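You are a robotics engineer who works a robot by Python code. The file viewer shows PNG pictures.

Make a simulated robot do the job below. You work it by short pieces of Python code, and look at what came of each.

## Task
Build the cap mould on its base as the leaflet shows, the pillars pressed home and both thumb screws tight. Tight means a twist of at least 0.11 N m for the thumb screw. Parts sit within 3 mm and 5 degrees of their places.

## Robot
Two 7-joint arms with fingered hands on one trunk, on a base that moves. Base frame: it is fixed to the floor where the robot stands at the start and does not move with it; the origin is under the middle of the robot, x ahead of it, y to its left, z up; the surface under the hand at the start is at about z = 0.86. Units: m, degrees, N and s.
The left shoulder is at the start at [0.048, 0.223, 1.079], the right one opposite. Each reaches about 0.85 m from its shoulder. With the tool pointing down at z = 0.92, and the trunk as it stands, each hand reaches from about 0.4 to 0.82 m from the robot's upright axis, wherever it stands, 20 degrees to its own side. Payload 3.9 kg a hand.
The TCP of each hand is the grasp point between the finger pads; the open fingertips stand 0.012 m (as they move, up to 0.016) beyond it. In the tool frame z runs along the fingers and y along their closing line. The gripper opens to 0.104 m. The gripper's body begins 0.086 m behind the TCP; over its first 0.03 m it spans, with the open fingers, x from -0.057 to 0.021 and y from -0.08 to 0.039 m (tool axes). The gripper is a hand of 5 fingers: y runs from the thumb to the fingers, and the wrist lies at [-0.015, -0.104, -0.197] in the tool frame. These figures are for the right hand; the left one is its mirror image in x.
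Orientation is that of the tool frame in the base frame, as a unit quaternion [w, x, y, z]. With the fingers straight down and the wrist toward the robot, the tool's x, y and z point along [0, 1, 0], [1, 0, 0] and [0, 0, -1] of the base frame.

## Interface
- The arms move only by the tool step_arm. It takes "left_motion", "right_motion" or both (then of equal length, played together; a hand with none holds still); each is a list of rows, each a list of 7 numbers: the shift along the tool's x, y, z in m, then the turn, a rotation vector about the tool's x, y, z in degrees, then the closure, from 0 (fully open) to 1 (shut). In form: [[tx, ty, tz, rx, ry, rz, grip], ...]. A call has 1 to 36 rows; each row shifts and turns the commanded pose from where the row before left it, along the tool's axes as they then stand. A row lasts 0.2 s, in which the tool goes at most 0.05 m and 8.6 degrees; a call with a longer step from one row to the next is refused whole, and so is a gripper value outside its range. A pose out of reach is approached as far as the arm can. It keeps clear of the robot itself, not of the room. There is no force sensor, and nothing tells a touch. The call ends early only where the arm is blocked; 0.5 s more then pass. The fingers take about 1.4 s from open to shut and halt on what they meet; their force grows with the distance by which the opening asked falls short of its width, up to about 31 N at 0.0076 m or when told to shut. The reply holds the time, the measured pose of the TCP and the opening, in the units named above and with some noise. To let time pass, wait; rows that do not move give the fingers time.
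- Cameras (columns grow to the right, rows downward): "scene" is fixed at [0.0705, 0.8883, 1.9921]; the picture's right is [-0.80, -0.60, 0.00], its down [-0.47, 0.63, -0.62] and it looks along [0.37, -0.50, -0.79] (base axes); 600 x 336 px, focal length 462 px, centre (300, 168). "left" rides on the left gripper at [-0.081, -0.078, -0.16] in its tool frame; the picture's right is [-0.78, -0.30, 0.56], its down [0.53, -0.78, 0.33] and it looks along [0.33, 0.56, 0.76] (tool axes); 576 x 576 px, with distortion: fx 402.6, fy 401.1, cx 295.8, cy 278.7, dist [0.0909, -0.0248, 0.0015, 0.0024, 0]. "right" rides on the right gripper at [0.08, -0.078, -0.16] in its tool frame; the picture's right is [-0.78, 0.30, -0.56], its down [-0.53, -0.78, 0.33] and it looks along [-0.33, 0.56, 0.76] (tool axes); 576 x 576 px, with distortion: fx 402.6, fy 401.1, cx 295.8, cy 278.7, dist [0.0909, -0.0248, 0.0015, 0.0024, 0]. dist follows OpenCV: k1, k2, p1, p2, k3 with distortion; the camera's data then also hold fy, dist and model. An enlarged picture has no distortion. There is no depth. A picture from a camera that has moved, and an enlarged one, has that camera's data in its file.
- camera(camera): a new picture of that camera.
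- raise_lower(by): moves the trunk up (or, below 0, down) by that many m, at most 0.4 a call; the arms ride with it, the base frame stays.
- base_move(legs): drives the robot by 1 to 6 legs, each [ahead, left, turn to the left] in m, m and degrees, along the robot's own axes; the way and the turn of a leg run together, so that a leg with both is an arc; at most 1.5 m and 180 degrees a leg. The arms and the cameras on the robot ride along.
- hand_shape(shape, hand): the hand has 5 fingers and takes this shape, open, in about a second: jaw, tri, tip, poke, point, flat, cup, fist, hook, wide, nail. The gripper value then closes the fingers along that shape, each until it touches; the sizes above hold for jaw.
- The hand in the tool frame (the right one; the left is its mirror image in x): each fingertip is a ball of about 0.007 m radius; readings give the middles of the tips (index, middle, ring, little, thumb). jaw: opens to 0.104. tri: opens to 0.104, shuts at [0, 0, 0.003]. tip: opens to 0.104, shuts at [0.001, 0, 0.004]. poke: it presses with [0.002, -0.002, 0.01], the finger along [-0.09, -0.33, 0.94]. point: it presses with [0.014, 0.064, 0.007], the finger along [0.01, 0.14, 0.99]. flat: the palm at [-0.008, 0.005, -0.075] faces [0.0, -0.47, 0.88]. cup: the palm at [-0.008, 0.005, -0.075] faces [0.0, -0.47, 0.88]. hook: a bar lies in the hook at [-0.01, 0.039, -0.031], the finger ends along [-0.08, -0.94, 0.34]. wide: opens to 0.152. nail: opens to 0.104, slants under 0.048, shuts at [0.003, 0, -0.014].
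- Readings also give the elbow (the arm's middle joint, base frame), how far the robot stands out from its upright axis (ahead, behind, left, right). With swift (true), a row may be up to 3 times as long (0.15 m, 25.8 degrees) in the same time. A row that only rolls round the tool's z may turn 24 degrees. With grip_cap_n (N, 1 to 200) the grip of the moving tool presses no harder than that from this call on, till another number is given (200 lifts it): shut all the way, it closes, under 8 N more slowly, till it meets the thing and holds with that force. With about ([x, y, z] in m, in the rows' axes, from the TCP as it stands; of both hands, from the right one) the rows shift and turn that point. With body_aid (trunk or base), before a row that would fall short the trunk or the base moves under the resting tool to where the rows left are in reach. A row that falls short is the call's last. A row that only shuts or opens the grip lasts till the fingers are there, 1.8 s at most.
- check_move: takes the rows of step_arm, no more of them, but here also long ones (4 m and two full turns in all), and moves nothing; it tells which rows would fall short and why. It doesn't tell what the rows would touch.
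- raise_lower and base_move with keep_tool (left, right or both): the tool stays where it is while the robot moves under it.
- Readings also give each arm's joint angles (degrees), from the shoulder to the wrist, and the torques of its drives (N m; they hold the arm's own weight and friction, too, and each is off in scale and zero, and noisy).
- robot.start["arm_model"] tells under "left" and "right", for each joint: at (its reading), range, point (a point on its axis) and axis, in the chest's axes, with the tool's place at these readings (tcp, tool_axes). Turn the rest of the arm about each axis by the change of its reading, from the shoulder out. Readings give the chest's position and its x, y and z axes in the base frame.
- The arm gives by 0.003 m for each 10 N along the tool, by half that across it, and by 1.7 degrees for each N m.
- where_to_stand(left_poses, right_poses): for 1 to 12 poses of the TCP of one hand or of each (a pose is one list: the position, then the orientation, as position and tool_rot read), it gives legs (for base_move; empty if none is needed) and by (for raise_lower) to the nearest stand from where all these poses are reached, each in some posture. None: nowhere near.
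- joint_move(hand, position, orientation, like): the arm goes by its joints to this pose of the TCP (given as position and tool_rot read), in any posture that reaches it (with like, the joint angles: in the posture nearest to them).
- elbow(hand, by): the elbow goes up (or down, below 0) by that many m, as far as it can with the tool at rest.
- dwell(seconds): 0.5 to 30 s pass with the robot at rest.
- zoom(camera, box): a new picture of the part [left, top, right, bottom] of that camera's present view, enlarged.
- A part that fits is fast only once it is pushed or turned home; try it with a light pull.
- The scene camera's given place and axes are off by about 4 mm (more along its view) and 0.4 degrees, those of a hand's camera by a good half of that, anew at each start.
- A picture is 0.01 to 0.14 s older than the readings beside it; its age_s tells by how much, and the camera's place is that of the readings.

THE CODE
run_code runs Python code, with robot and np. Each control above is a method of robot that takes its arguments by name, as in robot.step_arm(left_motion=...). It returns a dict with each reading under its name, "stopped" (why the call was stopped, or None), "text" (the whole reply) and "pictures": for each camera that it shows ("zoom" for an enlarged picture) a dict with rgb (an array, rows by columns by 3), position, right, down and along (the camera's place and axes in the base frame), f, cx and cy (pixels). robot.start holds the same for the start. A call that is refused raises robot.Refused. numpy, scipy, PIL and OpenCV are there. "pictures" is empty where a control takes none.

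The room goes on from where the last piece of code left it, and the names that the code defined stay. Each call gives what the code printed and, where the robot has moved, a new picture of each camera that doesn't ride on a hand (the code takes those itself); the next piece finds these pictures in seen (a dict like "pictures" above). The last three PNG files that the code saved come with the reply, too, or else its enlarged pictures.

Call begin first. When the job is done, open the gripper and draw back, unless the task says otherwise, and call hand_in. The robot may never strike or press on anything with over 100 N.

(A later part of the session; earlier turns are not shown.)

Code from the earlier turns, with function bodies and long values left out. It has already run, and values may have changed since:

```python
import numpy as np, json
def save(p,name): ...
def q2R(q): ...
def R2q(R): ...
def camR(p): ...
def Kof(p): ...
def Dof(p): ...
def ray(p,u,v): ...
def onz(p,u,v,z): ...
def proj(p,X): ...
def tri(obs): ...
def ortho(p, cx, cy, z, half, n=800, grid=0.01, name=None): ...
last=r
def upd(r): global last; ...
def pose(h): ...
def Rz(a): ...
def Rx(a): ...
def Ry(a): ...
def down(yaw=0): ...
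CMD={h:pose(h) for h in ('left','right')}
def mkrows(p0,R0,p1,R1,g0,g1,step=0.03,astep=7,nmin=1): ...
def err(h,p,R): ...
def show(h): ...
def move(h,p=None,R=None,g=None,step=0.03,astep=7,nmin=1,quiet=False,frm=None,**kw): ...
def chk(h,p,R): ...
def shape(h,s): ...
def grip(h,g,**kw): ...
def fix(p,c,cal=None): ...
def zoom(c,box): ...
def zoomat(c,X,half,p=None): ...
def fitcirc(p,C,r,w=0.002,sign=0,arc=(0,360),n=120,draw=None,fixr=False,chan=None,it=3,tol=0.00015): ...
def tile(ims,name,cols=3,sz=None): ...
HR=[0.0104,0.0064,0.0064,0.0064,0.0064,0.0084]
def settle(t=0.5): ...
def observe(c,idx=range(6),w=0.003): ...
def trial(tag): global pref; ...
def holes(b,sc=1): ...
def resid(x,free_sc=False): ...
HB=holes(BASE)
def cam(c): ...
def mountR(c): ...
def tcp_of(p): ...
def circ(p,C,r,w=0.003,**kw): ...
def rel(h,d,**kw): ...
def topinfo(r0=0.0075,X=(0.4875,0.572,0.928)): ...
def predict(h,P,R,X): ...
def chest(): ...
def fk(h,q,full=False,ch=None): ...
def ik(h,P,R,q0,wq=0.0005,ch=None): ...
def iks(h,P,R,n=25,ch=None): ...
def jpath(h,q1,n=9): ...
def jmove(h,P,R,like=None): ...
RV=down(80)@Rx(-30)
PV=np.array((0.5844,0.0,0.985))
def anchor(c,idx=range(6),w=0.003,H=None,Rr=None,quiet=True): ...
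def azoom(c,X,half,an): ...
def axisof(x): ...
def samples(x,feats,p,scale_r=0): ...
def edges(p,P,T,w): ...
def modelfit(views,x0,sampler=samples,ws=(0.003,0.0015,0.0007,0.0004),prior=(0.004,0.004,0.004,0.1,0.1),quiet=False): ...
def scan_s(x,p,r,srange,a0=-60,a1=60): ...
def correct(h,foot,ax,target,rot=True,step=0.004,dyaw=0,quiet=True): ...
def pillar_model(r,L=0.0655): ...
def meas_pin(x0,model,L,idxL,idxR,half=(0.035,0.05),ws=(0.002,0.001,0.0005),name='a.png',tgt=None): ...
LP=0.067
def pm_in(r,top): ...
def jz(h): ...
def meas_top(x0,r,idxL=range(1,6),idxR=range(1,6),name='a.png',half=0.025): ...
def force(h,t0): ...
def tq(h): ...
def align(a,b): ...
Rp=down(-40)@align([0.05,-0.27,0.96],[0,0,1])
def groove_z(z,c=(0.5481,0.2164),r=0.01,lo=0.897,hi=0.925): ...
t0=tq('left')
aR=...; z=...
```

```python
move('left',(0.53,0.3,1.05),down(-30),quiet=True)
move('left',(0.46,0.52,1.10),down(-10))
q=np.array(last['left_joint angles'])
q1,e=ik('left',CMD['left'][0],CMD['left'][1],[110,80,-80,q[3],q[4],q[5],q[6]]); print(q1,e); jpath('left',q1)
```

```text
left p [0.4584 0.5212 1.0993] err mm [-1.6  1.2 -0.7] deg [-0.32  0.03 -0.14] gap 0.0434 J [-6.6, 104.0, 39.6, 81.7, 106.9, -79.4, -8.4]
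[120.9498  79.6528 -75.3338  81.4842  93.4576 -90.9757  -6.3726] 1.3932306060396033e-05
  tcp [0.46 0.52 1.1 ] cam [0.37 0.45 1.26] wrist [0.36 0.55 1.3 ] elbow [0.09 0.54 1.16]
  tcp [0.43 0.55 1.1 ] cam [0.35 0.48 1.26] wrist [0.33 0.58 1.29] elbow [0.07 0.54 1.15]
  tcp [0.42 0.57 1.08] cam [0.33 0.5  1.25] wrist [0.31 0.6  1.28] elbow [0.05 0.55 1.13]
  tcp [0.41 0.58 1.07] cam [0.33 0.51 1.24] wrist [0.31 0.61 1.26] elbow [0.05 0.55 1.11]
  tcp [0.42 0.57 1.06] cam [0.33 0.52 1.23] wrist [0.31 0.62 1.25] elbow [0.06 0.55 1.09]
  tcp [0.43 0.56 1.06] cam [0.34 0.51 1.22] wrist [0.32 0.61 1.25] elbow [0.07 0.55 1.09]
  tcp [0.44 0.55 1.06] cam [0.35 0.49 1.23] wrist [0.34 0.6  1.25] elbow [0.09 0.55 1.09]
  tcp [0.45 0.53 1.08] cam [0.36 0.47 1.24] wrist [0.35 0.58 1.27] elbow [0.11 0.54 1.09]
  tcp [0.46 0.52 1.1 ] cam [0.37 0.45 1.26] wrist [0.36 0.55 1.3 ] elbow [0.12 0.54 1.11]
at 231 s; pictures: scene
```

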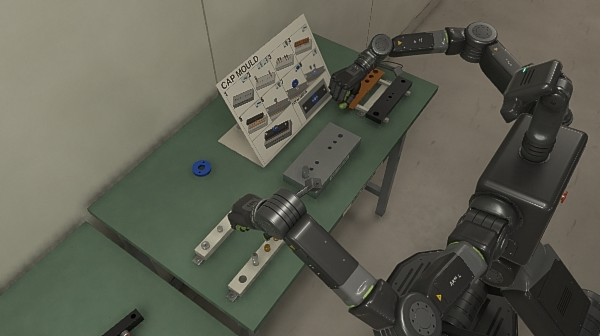

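```python
jmove('left',CMD['left'][0],CMD['left'][1],q1)
move('right',PV+[0,-0.16,0.0],RV)
print(chk('left',(0.4887,0.5171,0.955),down(-20))[:100])
move('left',(0.4895,0.5171,1.0),down(-20),quiet=True)
move('left',(0.4895,0.5171,0.955),step=0.015); settle()
def look_top(h,X,r0,half=0.04,dz=0.018,w=0.003,**kw):
    p=cam(h); z=zoomat(h,(X[0],X[1],X[2]-dz),half,p); o,d=circ(z,X,r0,w,**kw); t,R=tcp_of(z)
    Xc=z['position']+(o[0]-z['position'])*r0/o[1]
    print('top',o[0],'r %.5f inl %.2f'%(o[1],o[2]),'tool',(R.T@(o[0]-t)*1000).round(2),'by radius',(R.T@(Xc-t)*1000).round(2),'tcp',t); return R.T@(o[0]-t),d
v,d0=look_top('left',(0.4887,0.5171,0.928),0.0055)
save({'rgb':d0},'a.png')
```

```text
left p [0.4616 0.5208 1.104 ] err mm [1.6 0.8 4. ] deg [-0.03 -0.32  0.02] gap 0.0433 J [108.6, 78.9, -61.4, 82.0, 90.8, -92.7, -5.9]
right p [ 0.5838 -0.16    0.9866] err mm [-0.6  0.   1.6] deg [ 0.14  0.07 -0.07] gap 0.0001 J [102.1, 48.2, -93.4, 72.2, -24.5, 59.5, 105.8]
every row is in reach
left fingertips at the last pose, as now bent (base frame): [[0.513, 0.499, 0.
left p [0.489  0.5176 0.9552] err mm [-0.5  0.5  0.2] deg [ 0.12  0.23 -0.11] gap 0.0437 J [88.9, 83.8, -67.0, 84.4, 100.1, -69.7, -20.6]
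top [0.4901 0.5166 0.928 ] r 0.00549 inl 0.99 tool [-1.23  0.98 26.56] by radius [-1.11  1.1  26.84] tcp [0.4897 0.5181 0.9546]
at 241 s; pictures: scene, a.png
```

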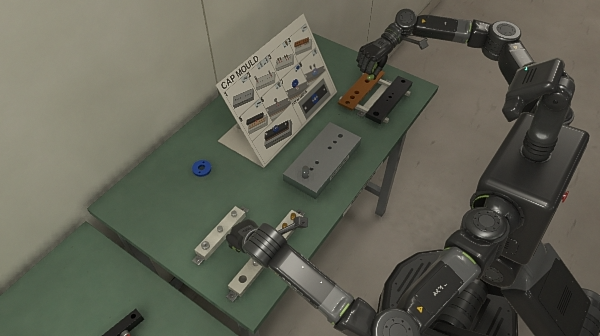

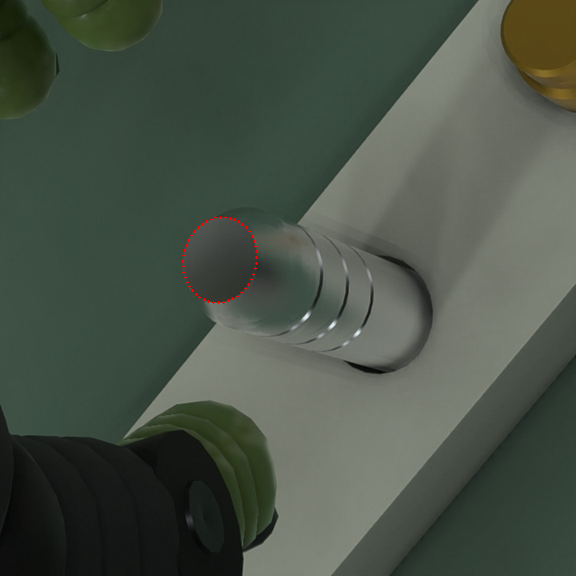

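```python
def centre(h,v,want,dz=0):
    d=CMD[h][1]@np.array([v[0]-want[0],v[1]-want[1],0]); rel(h,d+[0,0,dz],step=0.01,quiet=True); settle()
X=(0.489,0.517,0.928)
centre('left',v,(0.0003,-0.001),-0.042); v,d0=look_top('left',X,0.0055)
centre('left',v,(0.0003,-0.001)); v,d1=look_top('left',X,0.0055)
grip('left',1.0,grip_cap_n=10); settle(); v,d2=look_top('left',X,0.0055)
tile([d0,d1,d2],'a.png',3,450)
```

```text
top [0.4875 0.517  0.928 ] r 0.00545 inl 1.00 tool [ -0.15  -1.85 -16.27] by radius [  0.56  -1.2  -15.02] tcp [0.4892 0.5166 0.9117]
top [0.4894 0.5159 0.928 ] r 0.00547 inl 0.97 tool [  1.08  -0.62 -16.1 ] by radius [  1.6   -0.15 -15.21] tcp [0.4895 0.5147 0.9119]
grip 1.0 gap 0.0067 [[-0.01, 0.0055, 0.0037], [0.0096, 0.0099, 0.0038], [0.0253, -0.0069, -0.0597], [0.0361, -0.0073, -0.0663], [-0.0007, -0.0149, 0.0023]]
top [0.489  0.5174 0.928 ] r 0.00547 inl 0.90 tool [  2.34  -1.45 -16.32] by radius [  2.78  -1.05 -15.57] tcp [0.4895 0.5147 0.9117]
at 246 s; pictures: scene, a.png
```

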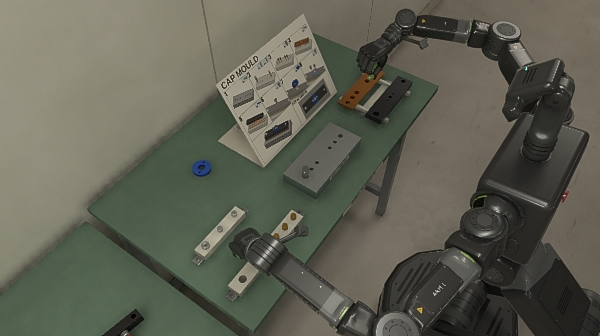

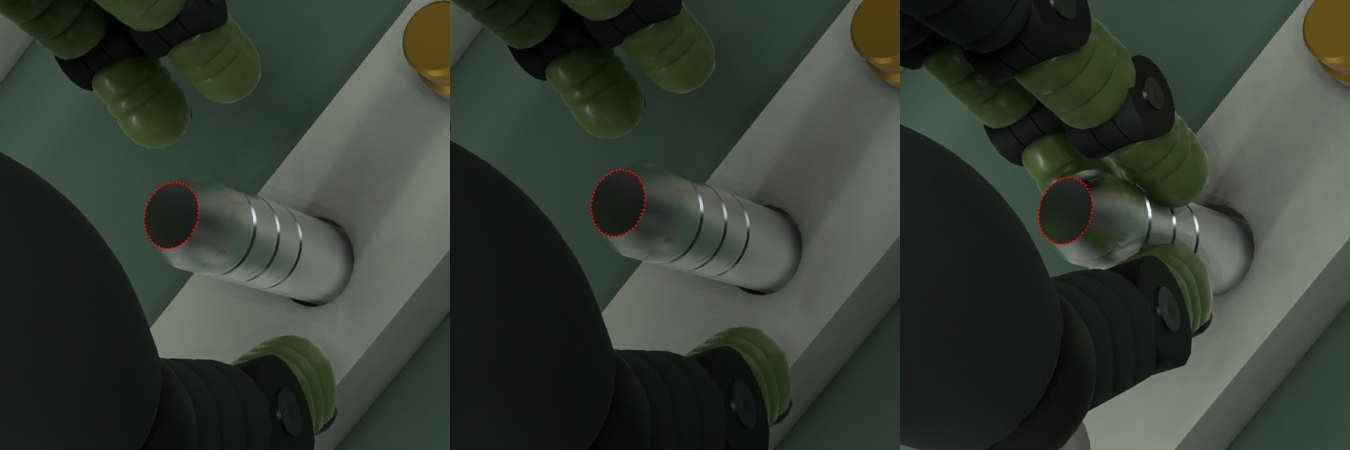

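```python
grip('left',0.62); settle(); v,d0=look_top('left',X,0.0055)
centre('left',v,(-0.0005,-0.0015)); v,d1=look_top('left',X,0.0055)
grip('left',1.0,grip_cap_n=8); settle(); v,d2=look_top('left',X,0.0055)
tile([d0,d1,d2],'a.png',3,450)
```

```text
grip 0.62 gap 0.0386 [[-0.0081, 0.0274, 0.0043], [0.0092, 0.0273, 0.0034], [0.0256, -0.0073, -0.0558], [0.0355, -0.008, -0.0623], [-0.0008, -0.0284, 0.0026]]
top [0.4889 0.5165 0.928 ] r 0.00547 inl 0.96 tool [  1.52  -1.27 -16.09] by radius [  2.04  -0.79 -15.19] tcp [0.4896 0.5147 0.9119]
top [0.4893 0.5175 0.928 ] r 0.00547 inl 0.97 tool [ -0.2   -1.88 -15.6 ] by radius [  0.26  -1.46 -14.78] tcp [0.4911 0.5171 0.9124]
grip 1.0 gap 0.0062 [[-0.0088, 0.0081, 0.0049], [0.0094, 0.0099, 0.0037], [0.0251, -0.0071, -0.0602], [0.036, -0.0087, -0.066], [0.0007, -0.0141, 0.0029]]
top [0.4921 0.5178 0.928 ] r 0.00541 inl 0.97 tool [  0.88   0.73 -16.02] by radius [  2.33   2.1  -13.48] tcp [0.491  0.5172 0.912 ]
at 252 s; pictures: scene, a.png
```

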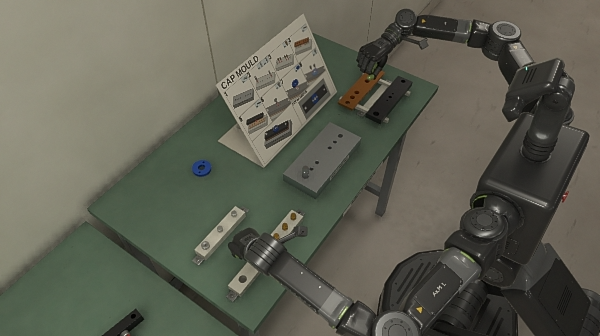

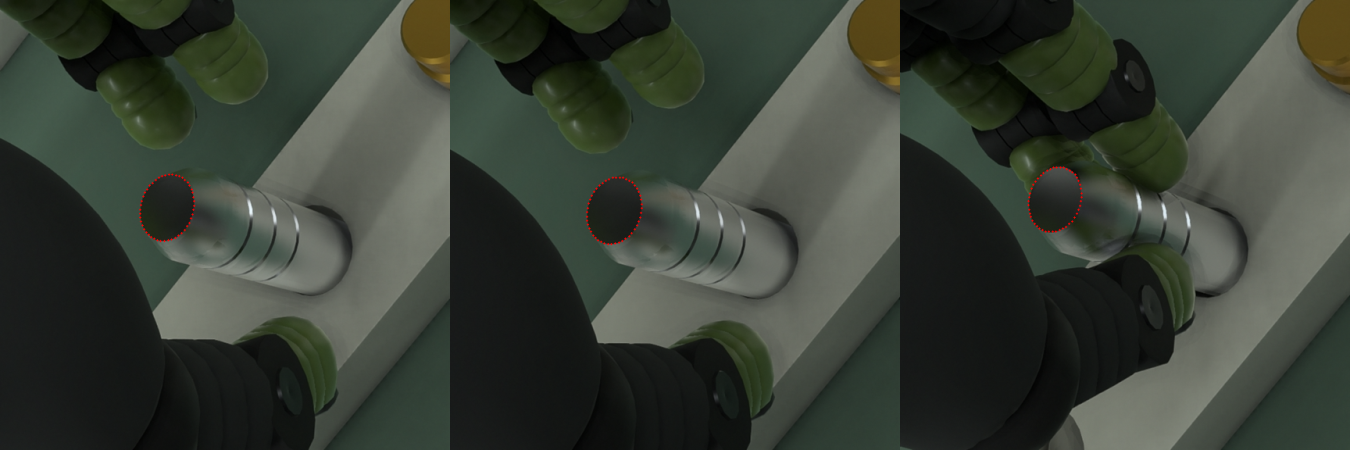

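```python
rel('left',CMD['left'][1]@np.array([-0.0005,-0.0014,0]),quiet=True)
rel('left',(0,0,0.024),step=0.004); settle(); v,d0=look_top('left',(0.489,0.517,0.952),0.0055)
rel('left',(0,0,0.06),step=0.012); settle(); v,d1=look_top('left',(0.489,0.517,1.012),0.0055); print(last['left_fingertips'])
print(chk('left',(0.5555,0.021,1.01),down(-40))[:100])
tile([d0,d1],'a.png')
```

```text
left p [0.4904 0.5162 0.9378] err mm [ 1.1 -0.5  0.8] deg [ 0.12  0.23 -0.11] gap 0.0061 J [85.8, 84.3, -66.9, 85.2, 100.4, -66.6, -20.9]
top [0.4917 0.5179 0.952 ] r 0.00544 inl 0.98 tool [  0.95   0.72 -15.72] by radius [  1.95   1.66 -13.98] tcp [0.4906 0.5173 0.9363]
left p [0.4893 0.5167 0.9971] err mm [-0.   0.   0.1] deg [ 0.12  0.23 -0.11] gap 0.0061 J [91.7, 81.2, -61.7, 82.2, 98.0, -77.4, -19.1]
top [0.4894 0.5169 1.012 ] r 0.00537 inl 0.98 tool [  0.16  -0.04 -17.15] by radius [  2.14   1.82 -13.7 ] tcp [0.4893 0.5167 0.9948]
[[-0.0093, 0.0082, 0.0045], [0.0094, 0.0099, 0.0037], [0.0254, -0.0038, -0.0671], [0.0369, -0.0045, -0.0698], [0.0, -0.0138, 0.0037]]
every row is in reach
left fingertips at the last pose, as now bent (base frame): [[0.556, 0.009, 1.
at 258 s; pictures: scene, a.png
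```

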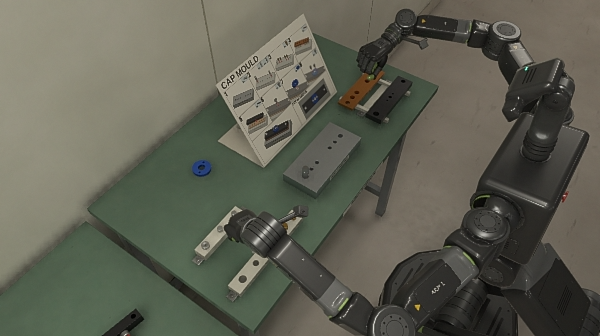

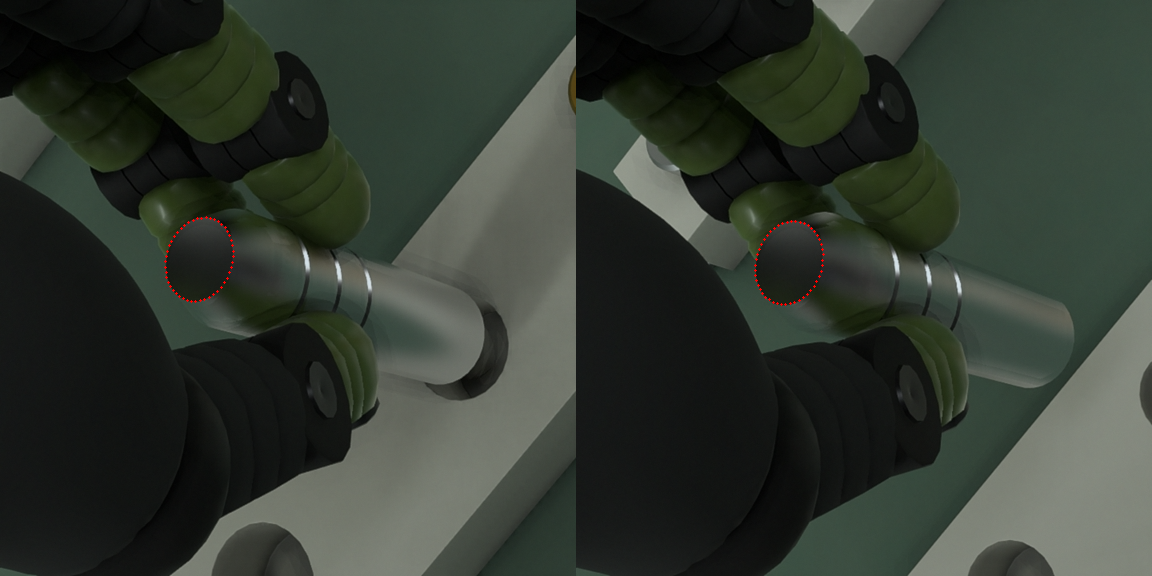

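```python
rel('left',(0,0,0.018),quiet=True)
move('left',(0.555,0.021,1.015),down(-40),step=0.025)
move('left',(0.555,0.021,0.965),step=0.012); settle()
aL=anchor('left',range(1,6),quiet=False); aR=anchor('right',range(1,6),quiet=False)
tile([aL[1],aR[1]],'b.png')
t,R=tcp_of(aL[1]); top=t+R@[0.0012,0.001,-0.015]
x,foot=meas_pin(np.r_[top,0.02,0.0],pillar_model(0.008),LP,range(1,6),range(1,6),tgt=HB[5],ws=(0.004,0.002,0.001,0.0005))
```

```text
left p [0.5567 0.0202 1.0143] err mm [ 1.7 -0.8 -0.7] deg [0.06 0.15 0.31] gap 0.006 J [102.5, 26.5, -73.6, 90.7, 79.3, -75.0, 25.4]
left p [0.5566 0.0198 0.9649] err mm [ 1.6 -1.2 -0.1] deg [0.06 0.15 0.31] gap 0.0053 J [97.3, 27.9, -75.5, 93.7, 74.6, -71.2, 26.8]
anchor left [3, 4, 5] [ 0.1444 -0.344   0.0371] [ 0.0022 -0.004  -0.0424] res 0.024435148259309362
anchor right [1, 2, 3, 4, 5] [-0.0181 -0.1955  1.6003] [-0.1125 -0.0026 -0.0311] res 0.12520131661858291
fit [0.5582 0.0215 0.9794] tilt deg [ 1.37 -0.52] inl [0.78, 0.79]
   foot-target mm [ 2.14  1.64 17.71]
at 266 s; pictures: scene, b.png, a.png
```

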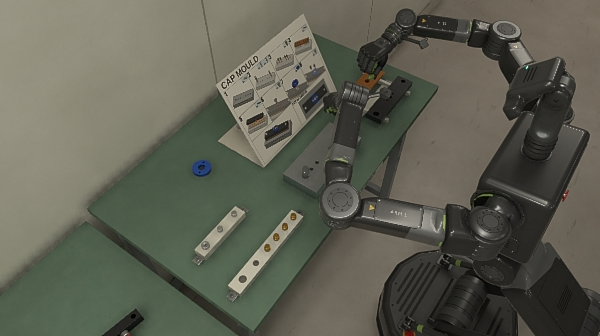

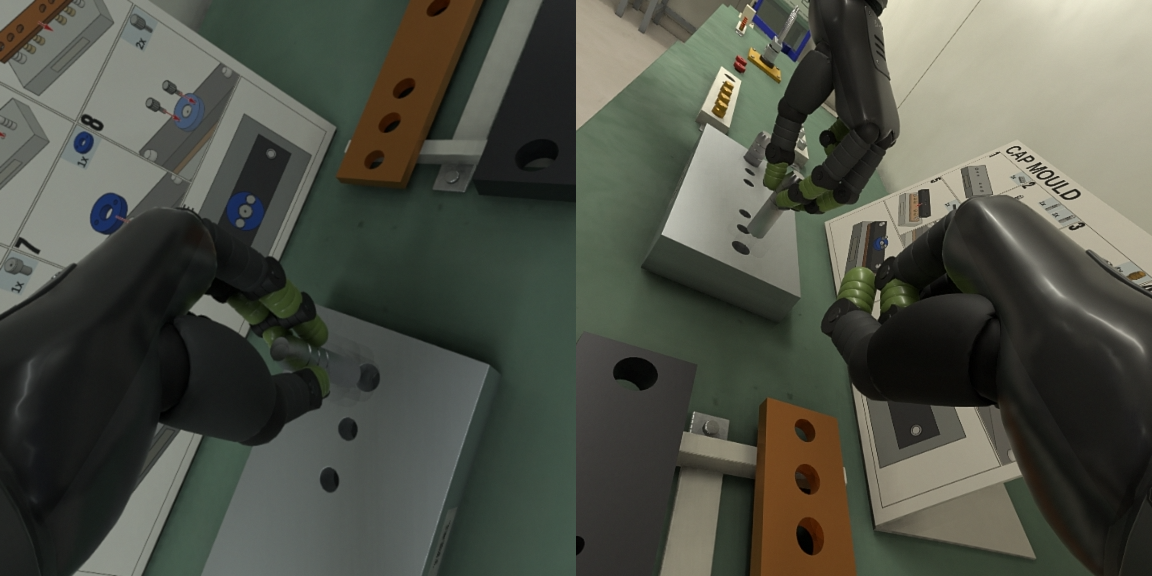

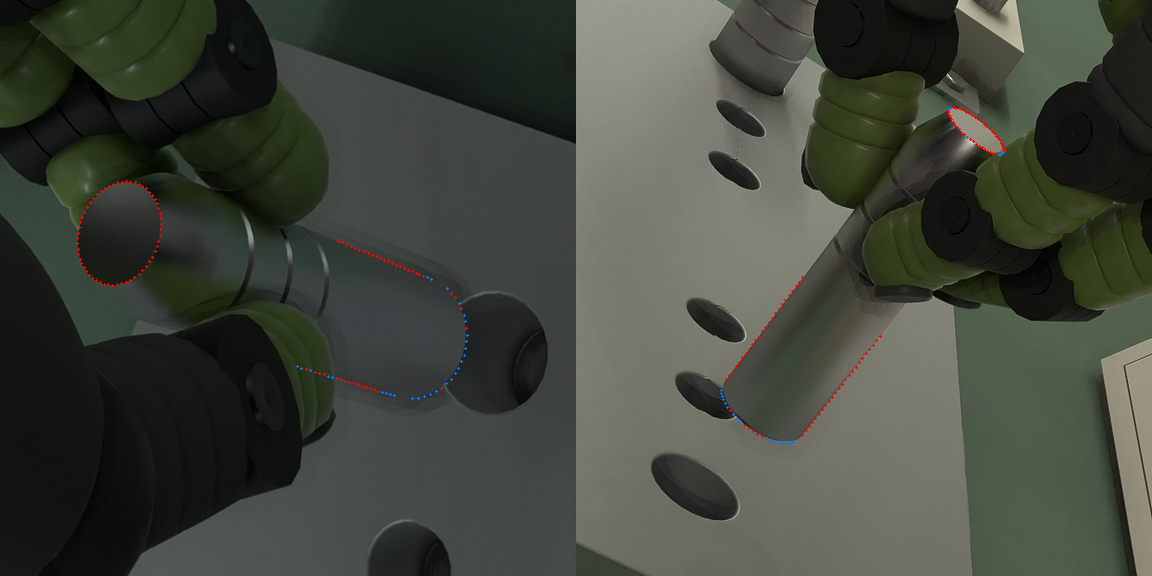

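```python
HB=np.vstack([HB[:6],[0.5481,0.2164,0.935]]); HR=list(HR[:6])+[0.0075]
for hgt in (0.007,0.002,0.0015):
    tgt=HB[5]+[0,0,hgt]; correct('left',foot,axisof(x),tgt)
    x,foot=meas_pin(np.r_[tgt+[0,0,LP],0,0],pillar_model(0.008),LP,[2,3,4],[1,2,3,6],tgt=HB[5])
    if hgt<0.003 and np.linalg.norm((foot-HB[5])[:2])<0.0003: break
anchor('left',[2,3,4],quiet=False); anchor('right',[1,2,3,6],quiet=False);
```

```text
fit [0.5546 0.0202 0.9689] tilt deg [0.69 0.65] inl [0.87, 0.73]
   foot-target mm [-0.7  -1.08  7.17]
fit [0.5541 0.0211 0.9637] tilt deg [0.37 0.31] inl [0.85, 0.8]
   foot-target mm [-0.74  0.21  1.98]
fit [0.555  0.0205 0.9635] tilt deg [-0.04 -0.31] inl [0.69, 0.84]
   foot-target mm [0.58 0.31 1.78]
anchor left [3, 4] [-0.1546  0.4143  0.3199] [-0.0025 -0.0015  0.0135] res 0.01504493445060315
anchor right [3] [0.2277 0.6491 0.1639] [-0.03    0.0131 -0.007 ] res 0.0019219213820561752
at 270 s; pictures: scene, a.png
```

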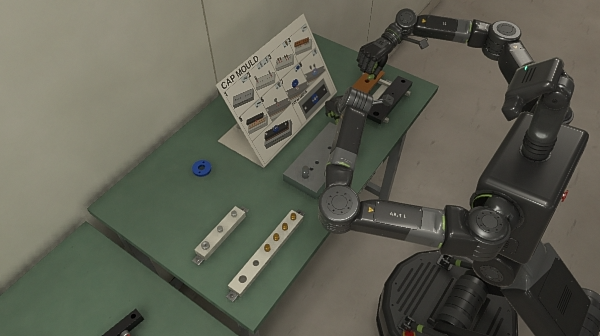

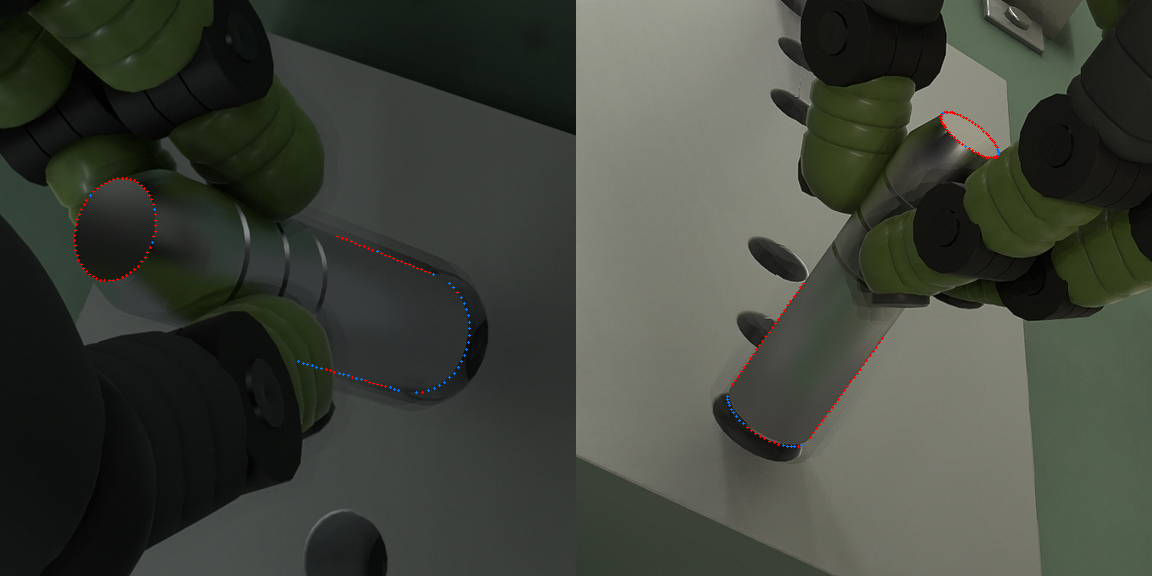

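```python
rel('left',(-0.0003,-0.00015,-0.001),quiet=True); settle(); t0=tq('left'); x[2]-=0.001
for dz in (0.004,0.005,0.005,0.005,0.004,0.003,0.002,0.002,0.002):
    rel('left',(0,0,-dz),step=0.0015,quiet=True); settle()
    x0=x.copy(); x0[2]-=dz; x0[3:]=0
    x=meas_top(x0,0.0055,[3,4],[1,2,3]); F=force('left',t0)
    print('   cmd z %.4f'%CMD['left'][0][2],'F',F.round(1),'off',((x[:2]-HB[5][:2])*1000).round(1))
    if x[2]-x0[2]>0.0015 or F[2]>6: break
    o=x[:2]-HB[5][:2]
    if np.linalg.norm(o)>0.0006: rel('left',np.r_[-o*0.6,0],quiet=True)
```

```text
fit [0.5547 0.0194 0.9583] tilt deg [ 0.14 -1.37] inl [0.98, 0.82]
   cmd z 0.9436 F [ 1.  -1.8  0.1] off [ 0.3 -1.2]
fit [0.5535 0.021  0.9531] tilt deg [-0.33  0.06] inl [0.97, 0.68]
   cmd z 0.9386 F [ 1.7 -2.3 -0.1] off [-1.   0.5]
fit [0.5531 0.0203 0.9488] tilt deg [-0.27 -0.5 ] inl [1.0, 0.53]
   cmd z 0.9336 F [ 1.4 -2.1 -0.4] off [-1.4 -0.3]
fit [0.5561 0.0204 0.9447] tilt deg [ 2.17 -0.34] inl [0.97, 0.75]
   cmd z 0.9286 F [-0.4 -0.2  0.7] off [ 1.7 -0.1]
fit [0.554  0.0207 0.9401] tilt deg [ 0.32 -0.18] inl [0.95, 0.72]
   cmd z 0.9246 F [ 1.1 -1.8 -0.1] off [-0.4  0.2]
fit [0.5551 0.0208 0.9371] tilt deg [1.56 0.17] inl [1.0, 0.62]
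   cmd z 0.9216 F [ 0.2 -1.3 -0.1] off [0.6 0.3]
fit [0.555  0.02   0.9356] tilt deg [ 1.31 -1.08] inl [0.97, 0.78]
   cmd z 0.9196 F [-0.1 -0.4  1. ] off [ 0.5 -0.5]
fit [0.5544 0.0209 0.9356] tilt deg [ 0.71 -0.18] inl [0.95, 0.77]
   cmd z 0.9176 F [ 0.8 -3.1  3.3] off [-0.1  0.4]
at 286 s; pictures: scene, a.png
```

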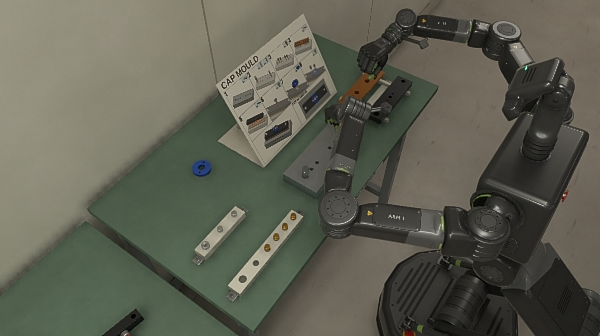

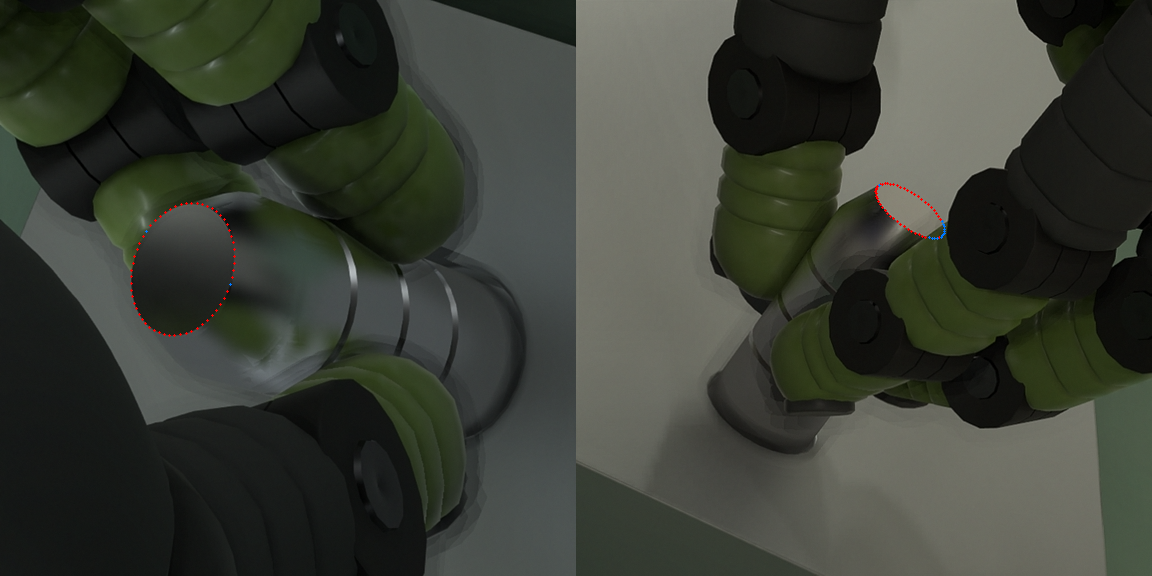

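```python
rel('left',(0,0,0.002),quiet=True); grip('left',0.62); rel('left',(0,0,0.06),step=0.015); settle()
x[3:]=0; x=meas_top(x,0.0055,[2,3,4],[1,2,3,4,6])
aR=anchor('right',[1,2,3,4,6],quiet=False); z=azoom('right',HB[5]+[0,0,0.025],0.04,aR); print(groove_z(z,HB[5][:2],0.008))
shape('left','poke'); grip('left',1.0,grip_cap_n=200); settle()
tip=np.array(last['left_fingertips'][0]); P=np.r_[HB[5][:2],0.935+0.008]-Rp@tip
print(chk('left',P-[0,0,0.02],Rp)[:150])
move('left',P+[0,0,0.02],Rp,step=0.01,astep=4); move('left',P+[0,0,0.005],step=0.003); settle(); t0=tq('left')
aR=anchor('right',[1,2,3,4,6]); aL=anchor('left',[2,3,4]); tile([azoom('left',HB[5]+[0,0,0.04],0.03,aL),azoom('right',HB[5]+[0,0,0.04],0.04,aR)],'b.png')
print(tcp_of(aL[1])[0]+Rp@tip)
```

```text
grip 0.62 gap 0.0403 [[-0.0094, 0.0266, 0.0037], [0.0093, 0.0266, 0.0037], [0.0255, -0.0071, -0.0574], [0.0366, -0.0082, -0.0635], [-0.0006, -0.0285, 0.0033]]
left p [0.5533 0.0207 0.9802] err mm [2.  0.3 0.6] deg [0.05 0.   0.22] gap 0.0403 J [99.8, 28.4, -76.2, 95.7, 73.9, -71.2, 28.3]
fit [0.5542 0.0207 0.9349] tilt deg [-0.36 -0.08] inl [1.0, 0.6]
anchor right [1, 2, 3] [0.352  0.1931 0.9157] [-0.0834 -0.0173 -0.0522] res 0.0375009561203641
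[905.7  913.65 921.65]
poke [[-0.0027, 0.0058, 0.0054], [0.0082, -0.0041, -0.0454], [0.0246, -0.006, -0.0514], [0.0374, -0.0092, -0.0554], [-0.0112, 0.0005, -0.0381]] 0.0001
grip 1.0 gap 0.0001 [[-0.0023, -0.0002, 0.0022], [0.009, -0.0042, -0.0476], [0.0252, -0.0066, -0.0548], [0.037, -0.0081, -0.0618], [-0.0052, -0.003, -0.0408]]
every row is in reach
left fingertips at the last pose, as now bent (base frame): [[0.557, 0.021, 0.925], [0.552, 0.043, 0.971], [0.558, 0.059, 0.977]
left p [0.5571 0.0225 0.9675] err mm [ 1.9 -0.6  1.1] deg [0.04 0.   0.08] gap 0.0001 J [91.0, 36.8, -73.0, 104.9, 64.6, -56.2, 32.7]
left p [0.5575 0.0239 0.9525] err mm [2.3 0.8 1.1] deg [0.04 0.   0.08] gap 0.0001 J [89.2, 37.1, -73.5, 105.3, 62.8, -55.1, 33.1]
[0.5567 0.023  0.9469]
at 296 s; pictures: scene, a.png, b.png
```

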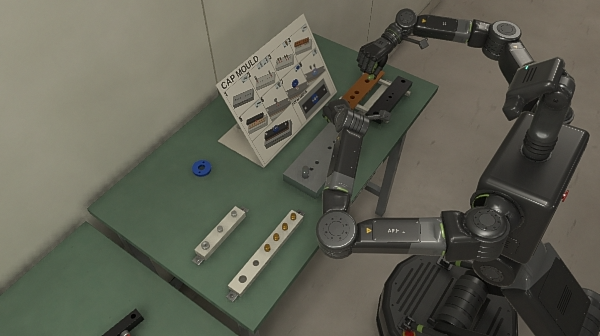

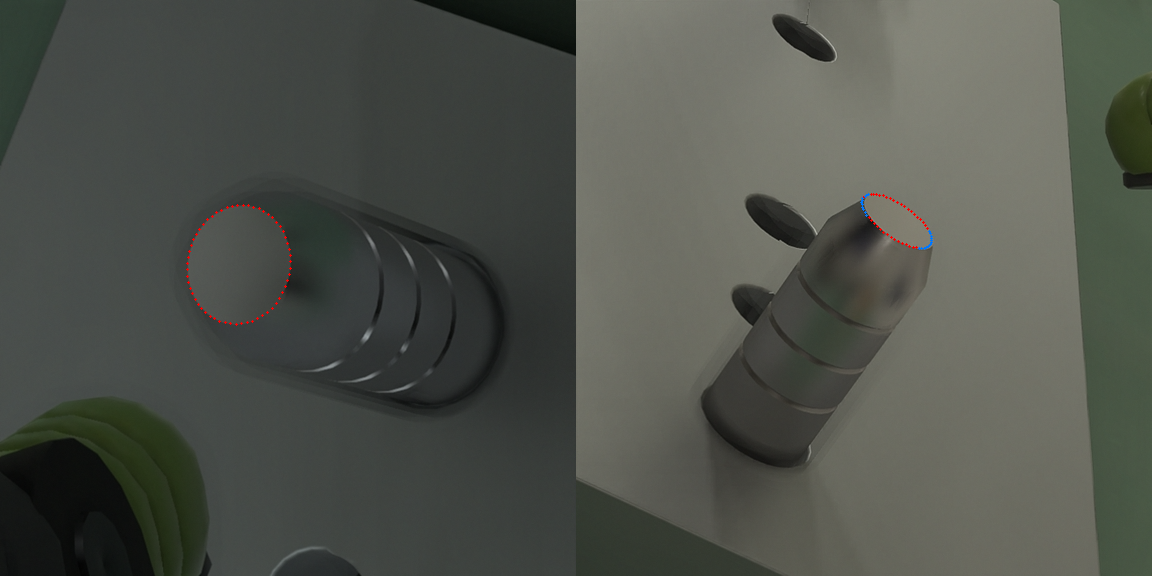

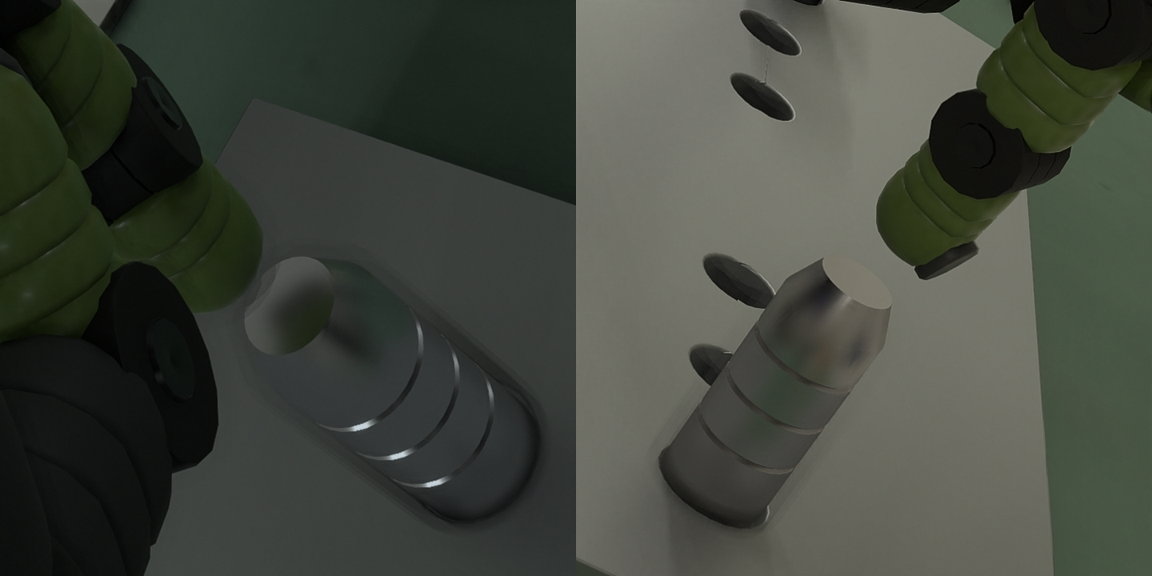

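```python
rel('left',(-0.0025,-0.001,-0.001),quiet=True); settle(); t0=tq('left'); ims=[]
for k in range(8):
    rel('left',(0,0,-0.004),step=0.001,quiet=True); settle(); F=force('left',t0)
    aR=anchor('right',[1,2,3]); z=azoom('right',HB[5]+[0,0,0.035],0.04,aR); ims.append(z)
    print('cmd',CMD['left'][0],'fk',jz('left'),'F',F.round(1),last['left_fingertips'][0],groove_z(z,HB[5][:2],0.008))
    if F[2]>31: break
tile(ims,'a.png',4,350)
move('left',np.r_[CMD['left'][0][:2],0.965],step=0.005); settle()
aR=anchor('right',[1,2,3]); z=azoom('right',HB[5]+[0,0,0.035],0.04,aR); print(groove_z(z,HB[5][:2],0.008))
```

```text
cmd [0.5527 0.0221 0.9464] fk [0.5547 0.0209 0.9493] F [-0.2  0.2  0.2] [-0.0023, 0.0001, 0.0037] [905.65 913.7  921.75]
cmd [0.5527 0.0221 0.9424] fk [0.5545 0.0207 0.9462] F [-0.  -1.5  2.7] [-0.0012, 0.0003, 0.0033] [905.55 913.7  921.15]
cmd [0.5527 0.0221 0.9384] fk [0.5549 0.0219 0.9454] F [ 1.5 -2.5  9.6] [-0.003, -0.0001, 0.0033] [905.75 913.75 921.75]
cmd [0.5527 0.0221 0.9344] fk [0.5536 0.0212 0.945 ] F [-0.2 -0.3 17.2] [-0.0015, 0.0016, 0.0028] [905.75 913.75 921.75]
cmd [0.5527 0.0221 0.9304] fk [0.554  0.0218 0.9444] F [ 0.7 -0.5 21.8] [-0.0019, 0.0003, 0.0023] [905.75 913.75 921.75]
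cmd [0.5527 0.0221 0.9264] fk [0.5549 0.021  0.9441] F [-0.9  0.7 27.9] [-0.0017, 0.0012, 0.0027] [905.8 913.8 921.8]
cmd [0.5527 0.0221 0.9224] fk [0.5523 0.0215 0.9452] F [-4.3  2.8 34. ] [-0.0017, 0.0023, 0.0025] [905.75 913.75 921.8 ]
left p [0.5547 0.0228 0.9646] err mm [ 2.   0.7 -0.4] deg [ 0.14 -0.2   0.11] gap 0.0001 J [90.8, 37.1, -73.1, 105.5, 64.2, -56.2, 33.2]
[905.75 913.8  921.85]
at 311 s; pictures: scene, a.png
```

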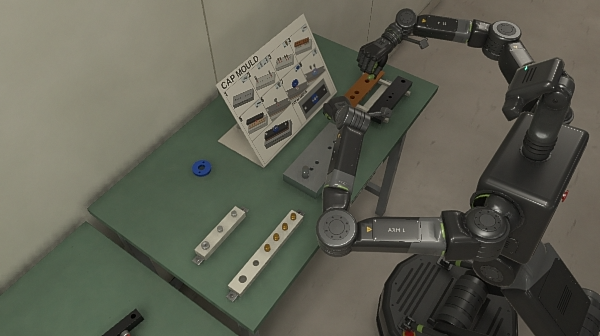

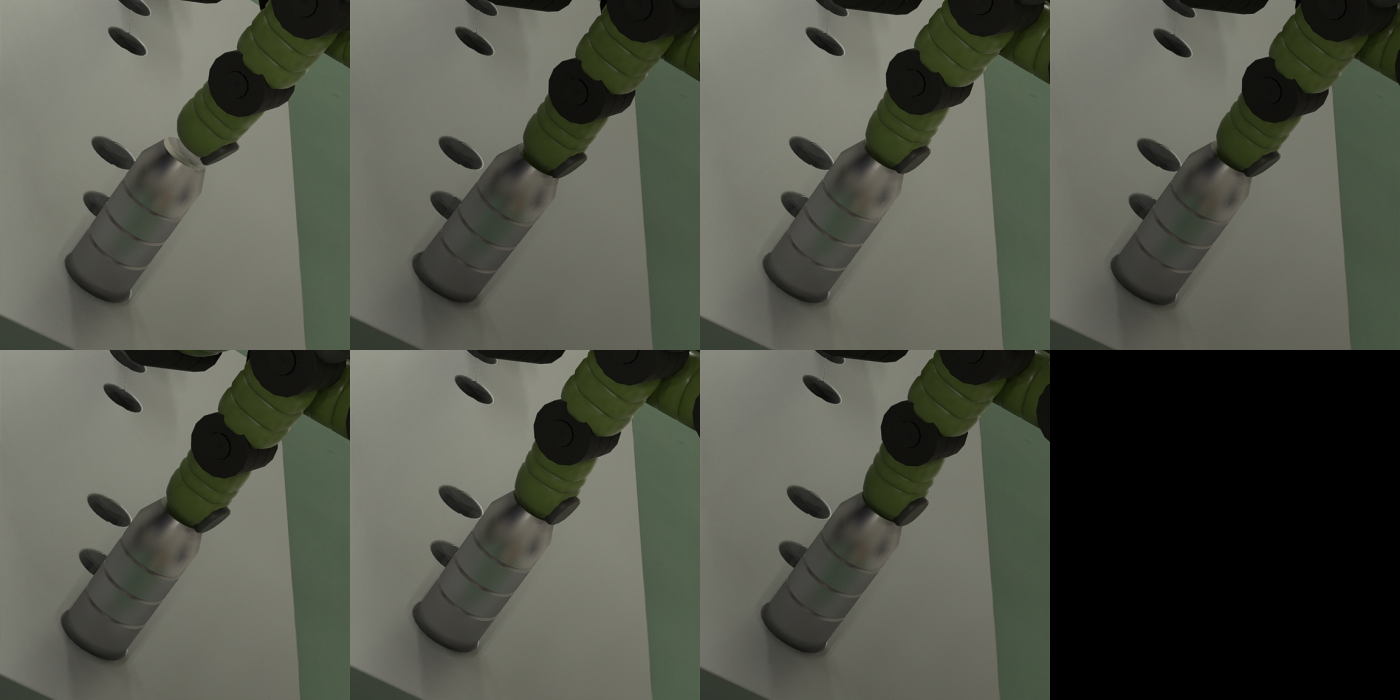

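```python
move('left',(0.553,0.020,0.98),down(-40),step=0.01,astep=4); shape('left','tri'); grip('left',0.62)
move('left',(0.553,0.0198,0.919),step=0.01); settle(); 
grip('left',1.0,grip_cap_n=10); settle(); t0=tq('left')
for k in range(3):
    rel('left',(0,0,0.0015),step=0.001,quiet=True); settle(); F=force('left',t0)
    print('cmd',CMD['left'][0],'fk',jz('left'),'F',F.round(1)); xx=meas_top(np.r_[HB[5][:2],0.9352,0,0],0.0055,[3,4],[1,2,3])
rel('left',(0,0,-0.0045),step=0.002,quiet=True); grip('left',0.62); rel('left',(0,0,0.07),step=0.015)
move('left',(0.50,0.36,0.99),down(-20))
```

```text
left p [0.5549 0.0221 0.9794] err mm [ 1.9  2.1 -0.6] deg [ 0.1  -0.21  0.16] gap 0.0001 J [99.3, 27.9, -75.1, 93.4, 76.3, -72.1, 26.4]
tri [[-0.007, 0.0543, 0.0036], [0.008, 0.0565, 0.0041], [0.0252, -0.0066, -0.0548], [0.037, -0.0081, -0.0618], [0.0004, -0.0568, 0.0034]] 0.0962
grip 0.62 gap 0.0393 [[-0.008, 0.0258, 0.0041], [0.0082, 0.0255, 0.0036], [0.0252, -0.0066, -0.0548], [0.0366, -0.008, -0.0621], [-0.0003, -0.0271, 0.0035]]
left p [0.5559 0.0229 0.9183] err mm [ 2.9  3.1 -0.7] deg [-0.06 -0.15  0.16] gap 0.0401 J [93.8, 29.2, -78.5, 95.7, 70.7, -66.6, 28.2]
grip 1.0 gap 0.0096 [[-0.0092, 0.0109, 0.0035], [0.0093, 0.0061, 0.0029], [0.0252, -0.0068, -0.0572], [0.0364, -0.0077, -0.0637], [0.0, -0.0126, 0.0021]]
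cmd [0.553  0.0198 0.9205] fk [0.5562 0.0213 0.9195] F [ 2.2 -0.8 -2.3]
fit [0.5548 0.0203 0.9348] tilt deg [-0.43  0.37] inl [0.9, 0.3]
cmd [0.553  0.0198 0.922 ] fk [0.5545 0.0209 0.9206] F [ 1.1  0.4 -6.1]
fit [0.5547 0.0203 0.9348] tilt deg [-0.5   0.29] inl [0.93, 0.17]
cmd [0.553  0.0198 0.9235] fk [0.5551 0.0209 0.9213] F [ 2.  -0.6 -8.5]
fit [0.5548 0.0202 0.9347] tilt deg [-0.62  0.23] inl [0.95, 0.3]
grip 0.62 gap 0.0408 [[-0.0078, 0.0275, 0.0048], [0.0094, 0.0267, 0.0029], [0.025, -0.0074, -0.0572], [0.0369, -0.0085, -0.0644], [-0.0001, -0.028, 0.0039]]
left p [0.5572 0.0228 0.9882] err mm [ 4.2  3.  -0.8] deg [0.   0.   0.05] gap 0.0412 J [100.6, 27.7, -75.1, 92.6, 77.5, -72.6, 26.1]
left p [0.5031 0.3625 0.9891] err mm [ 3.1  2.5 -0.9] deg [ 0.04 -0.25  0.05] gap 0.0409 J [93.8, 74.8, -66.4, 103.9, 87.9, -73.0, 9.4]
at 331 s; pictures: scene, a.png
```

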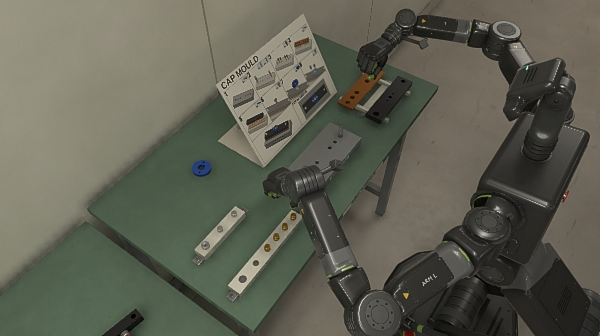

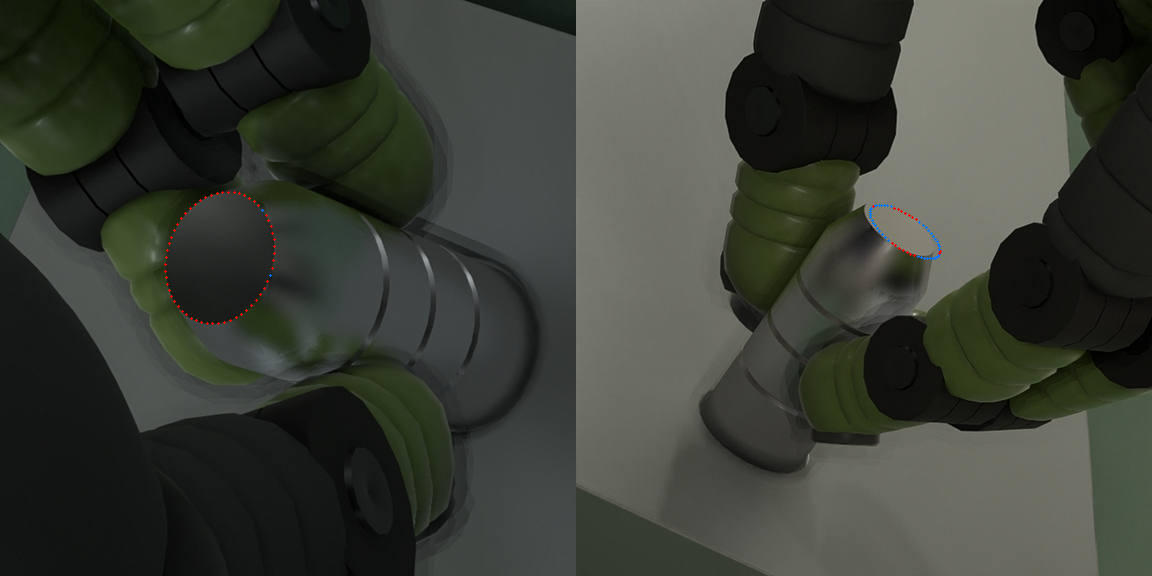

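```python
def resync(h):
    p=cam(h); t,R=tcp_of(p); m=(t+pose(h)[0])/2; print('resync',((m-CMD[h][0])*1000).round(1)); CMD[h]=(m,CMD[h][1])
settle(); resync('left')
CORES=[np.array([0.4905+(0.4675-y)*0.0324,y,0.894]) for y in (0.3472,0.3872,0.4273,0.4675)]
move('left',CORES[0]+[0,0,0.035],down(-20),step=0.015); settle()
p=cam('left'); z=zoomat('left',CORES[0]-[0,0,0.007],0.015,p)
o,d=circ(z,CORES[0],0.0065,0.003); print(o)
pr=cam('right'); zr=zoomat('right',CORES[0]-[0,0,0.007],0.015,pr)
tile([d,zr],'a.png')
ortho(z,o[0][0],o[0][1],0.894,0.015,750,0.002,'b.png');
```

```text
resync [ 2.9  2.3 -2. ]
left p [0.4937 0.3469 0.931 ] err mm [-0.7 -0.3  2. ] deg [0.   0.   0.05] gap 0.0409 J [91.8, 77.6, -74.2, 110.0, 83.9, -63.9, 13.7]
(array([0.4947, 0.3458, 0.894 ]), np.float64(0.007326933101443464), np.float64(0.9166666666666666))
at 333 s; pictures: scene, a.png, b.png
```

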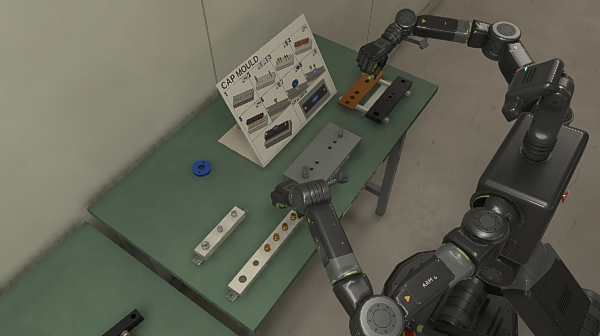

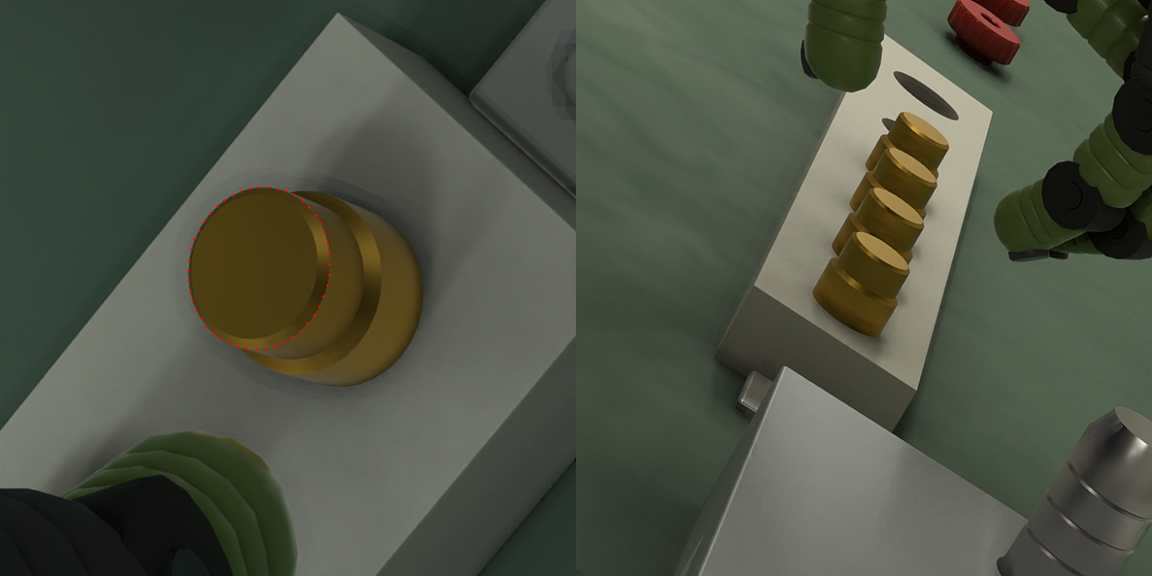

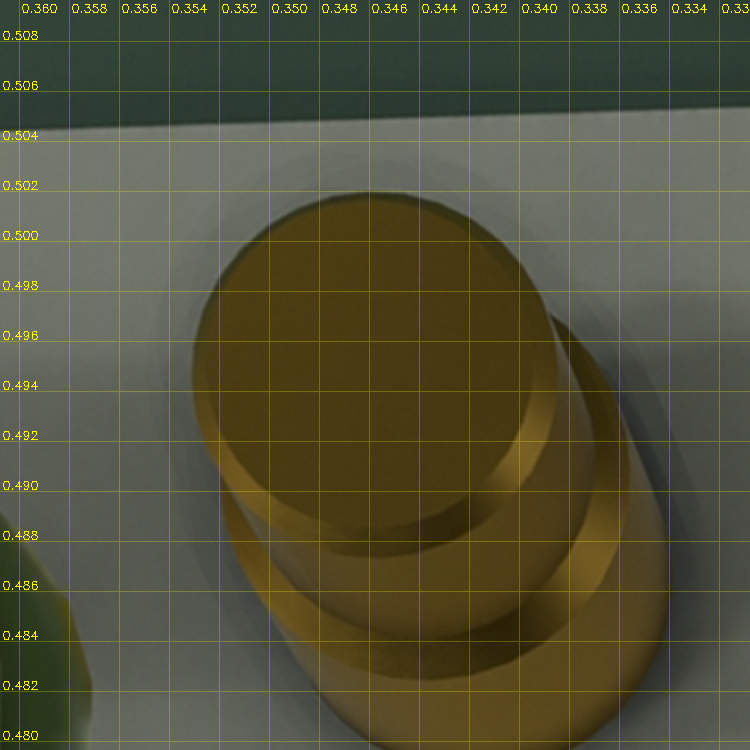

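```python
def scan_sr(x,p,rs,ss,a0=-80,a1=80):
    out=[]
    for r in rs:
        for s in ss:
            P,T=samples(x,[('circ',s,r,a0,a1)],p); q,n,mpp,ok=edges(p,P,T,0.0005); e=((proj(p,P)-q)*n).sum(1)*mpp; out.append((round(float(np.mean(np.abs(e))*1000),3),round(float(r),5),round(float(s),5)))
    return sorted(out)[:3]
xc=np.r_[o[0],0,0]
print('top flat',scan_sr(xc,z,np.arange(0.006,0.007,0.0001),np.arange(0.0002,0.0014,0.0002),0,360))
print('body top',scan_sr(xc,z,np.arange(0.008,0.009,0.0001),np.arange(-0.011,-0.006,0.0002),-100,100))
print('body bottom',scan_sr(xc,z,np.arange(0.008,0.009,0.0001),np.arange(-0.019,-0.013,0.0002)))
print('tri',tri([(z,*proj(z,o[0])[0]),(zr,882-576,254)]))
```

```text
top flat [(0.139, 0.0067, 0.0012), (0.147, 0.0066, 0.0012), (0.151, 0.0066, 0.001)]
body top [(0.026, 0.0085, -0.008), (0.045, 0.0084, -0.0082), (0.047, 0.0084, -0.0084)]
body bottom [(0.032, 0.0086, -0.0166), (0.041, 0.0085, -0.017), (0.05, 0.0084, -0.0172)]
tri (array([0.4941, 0.3454, 0.8959]), [0.0004, 0.0004])
at 333 s; pictures: none, as the robot has not moved
```

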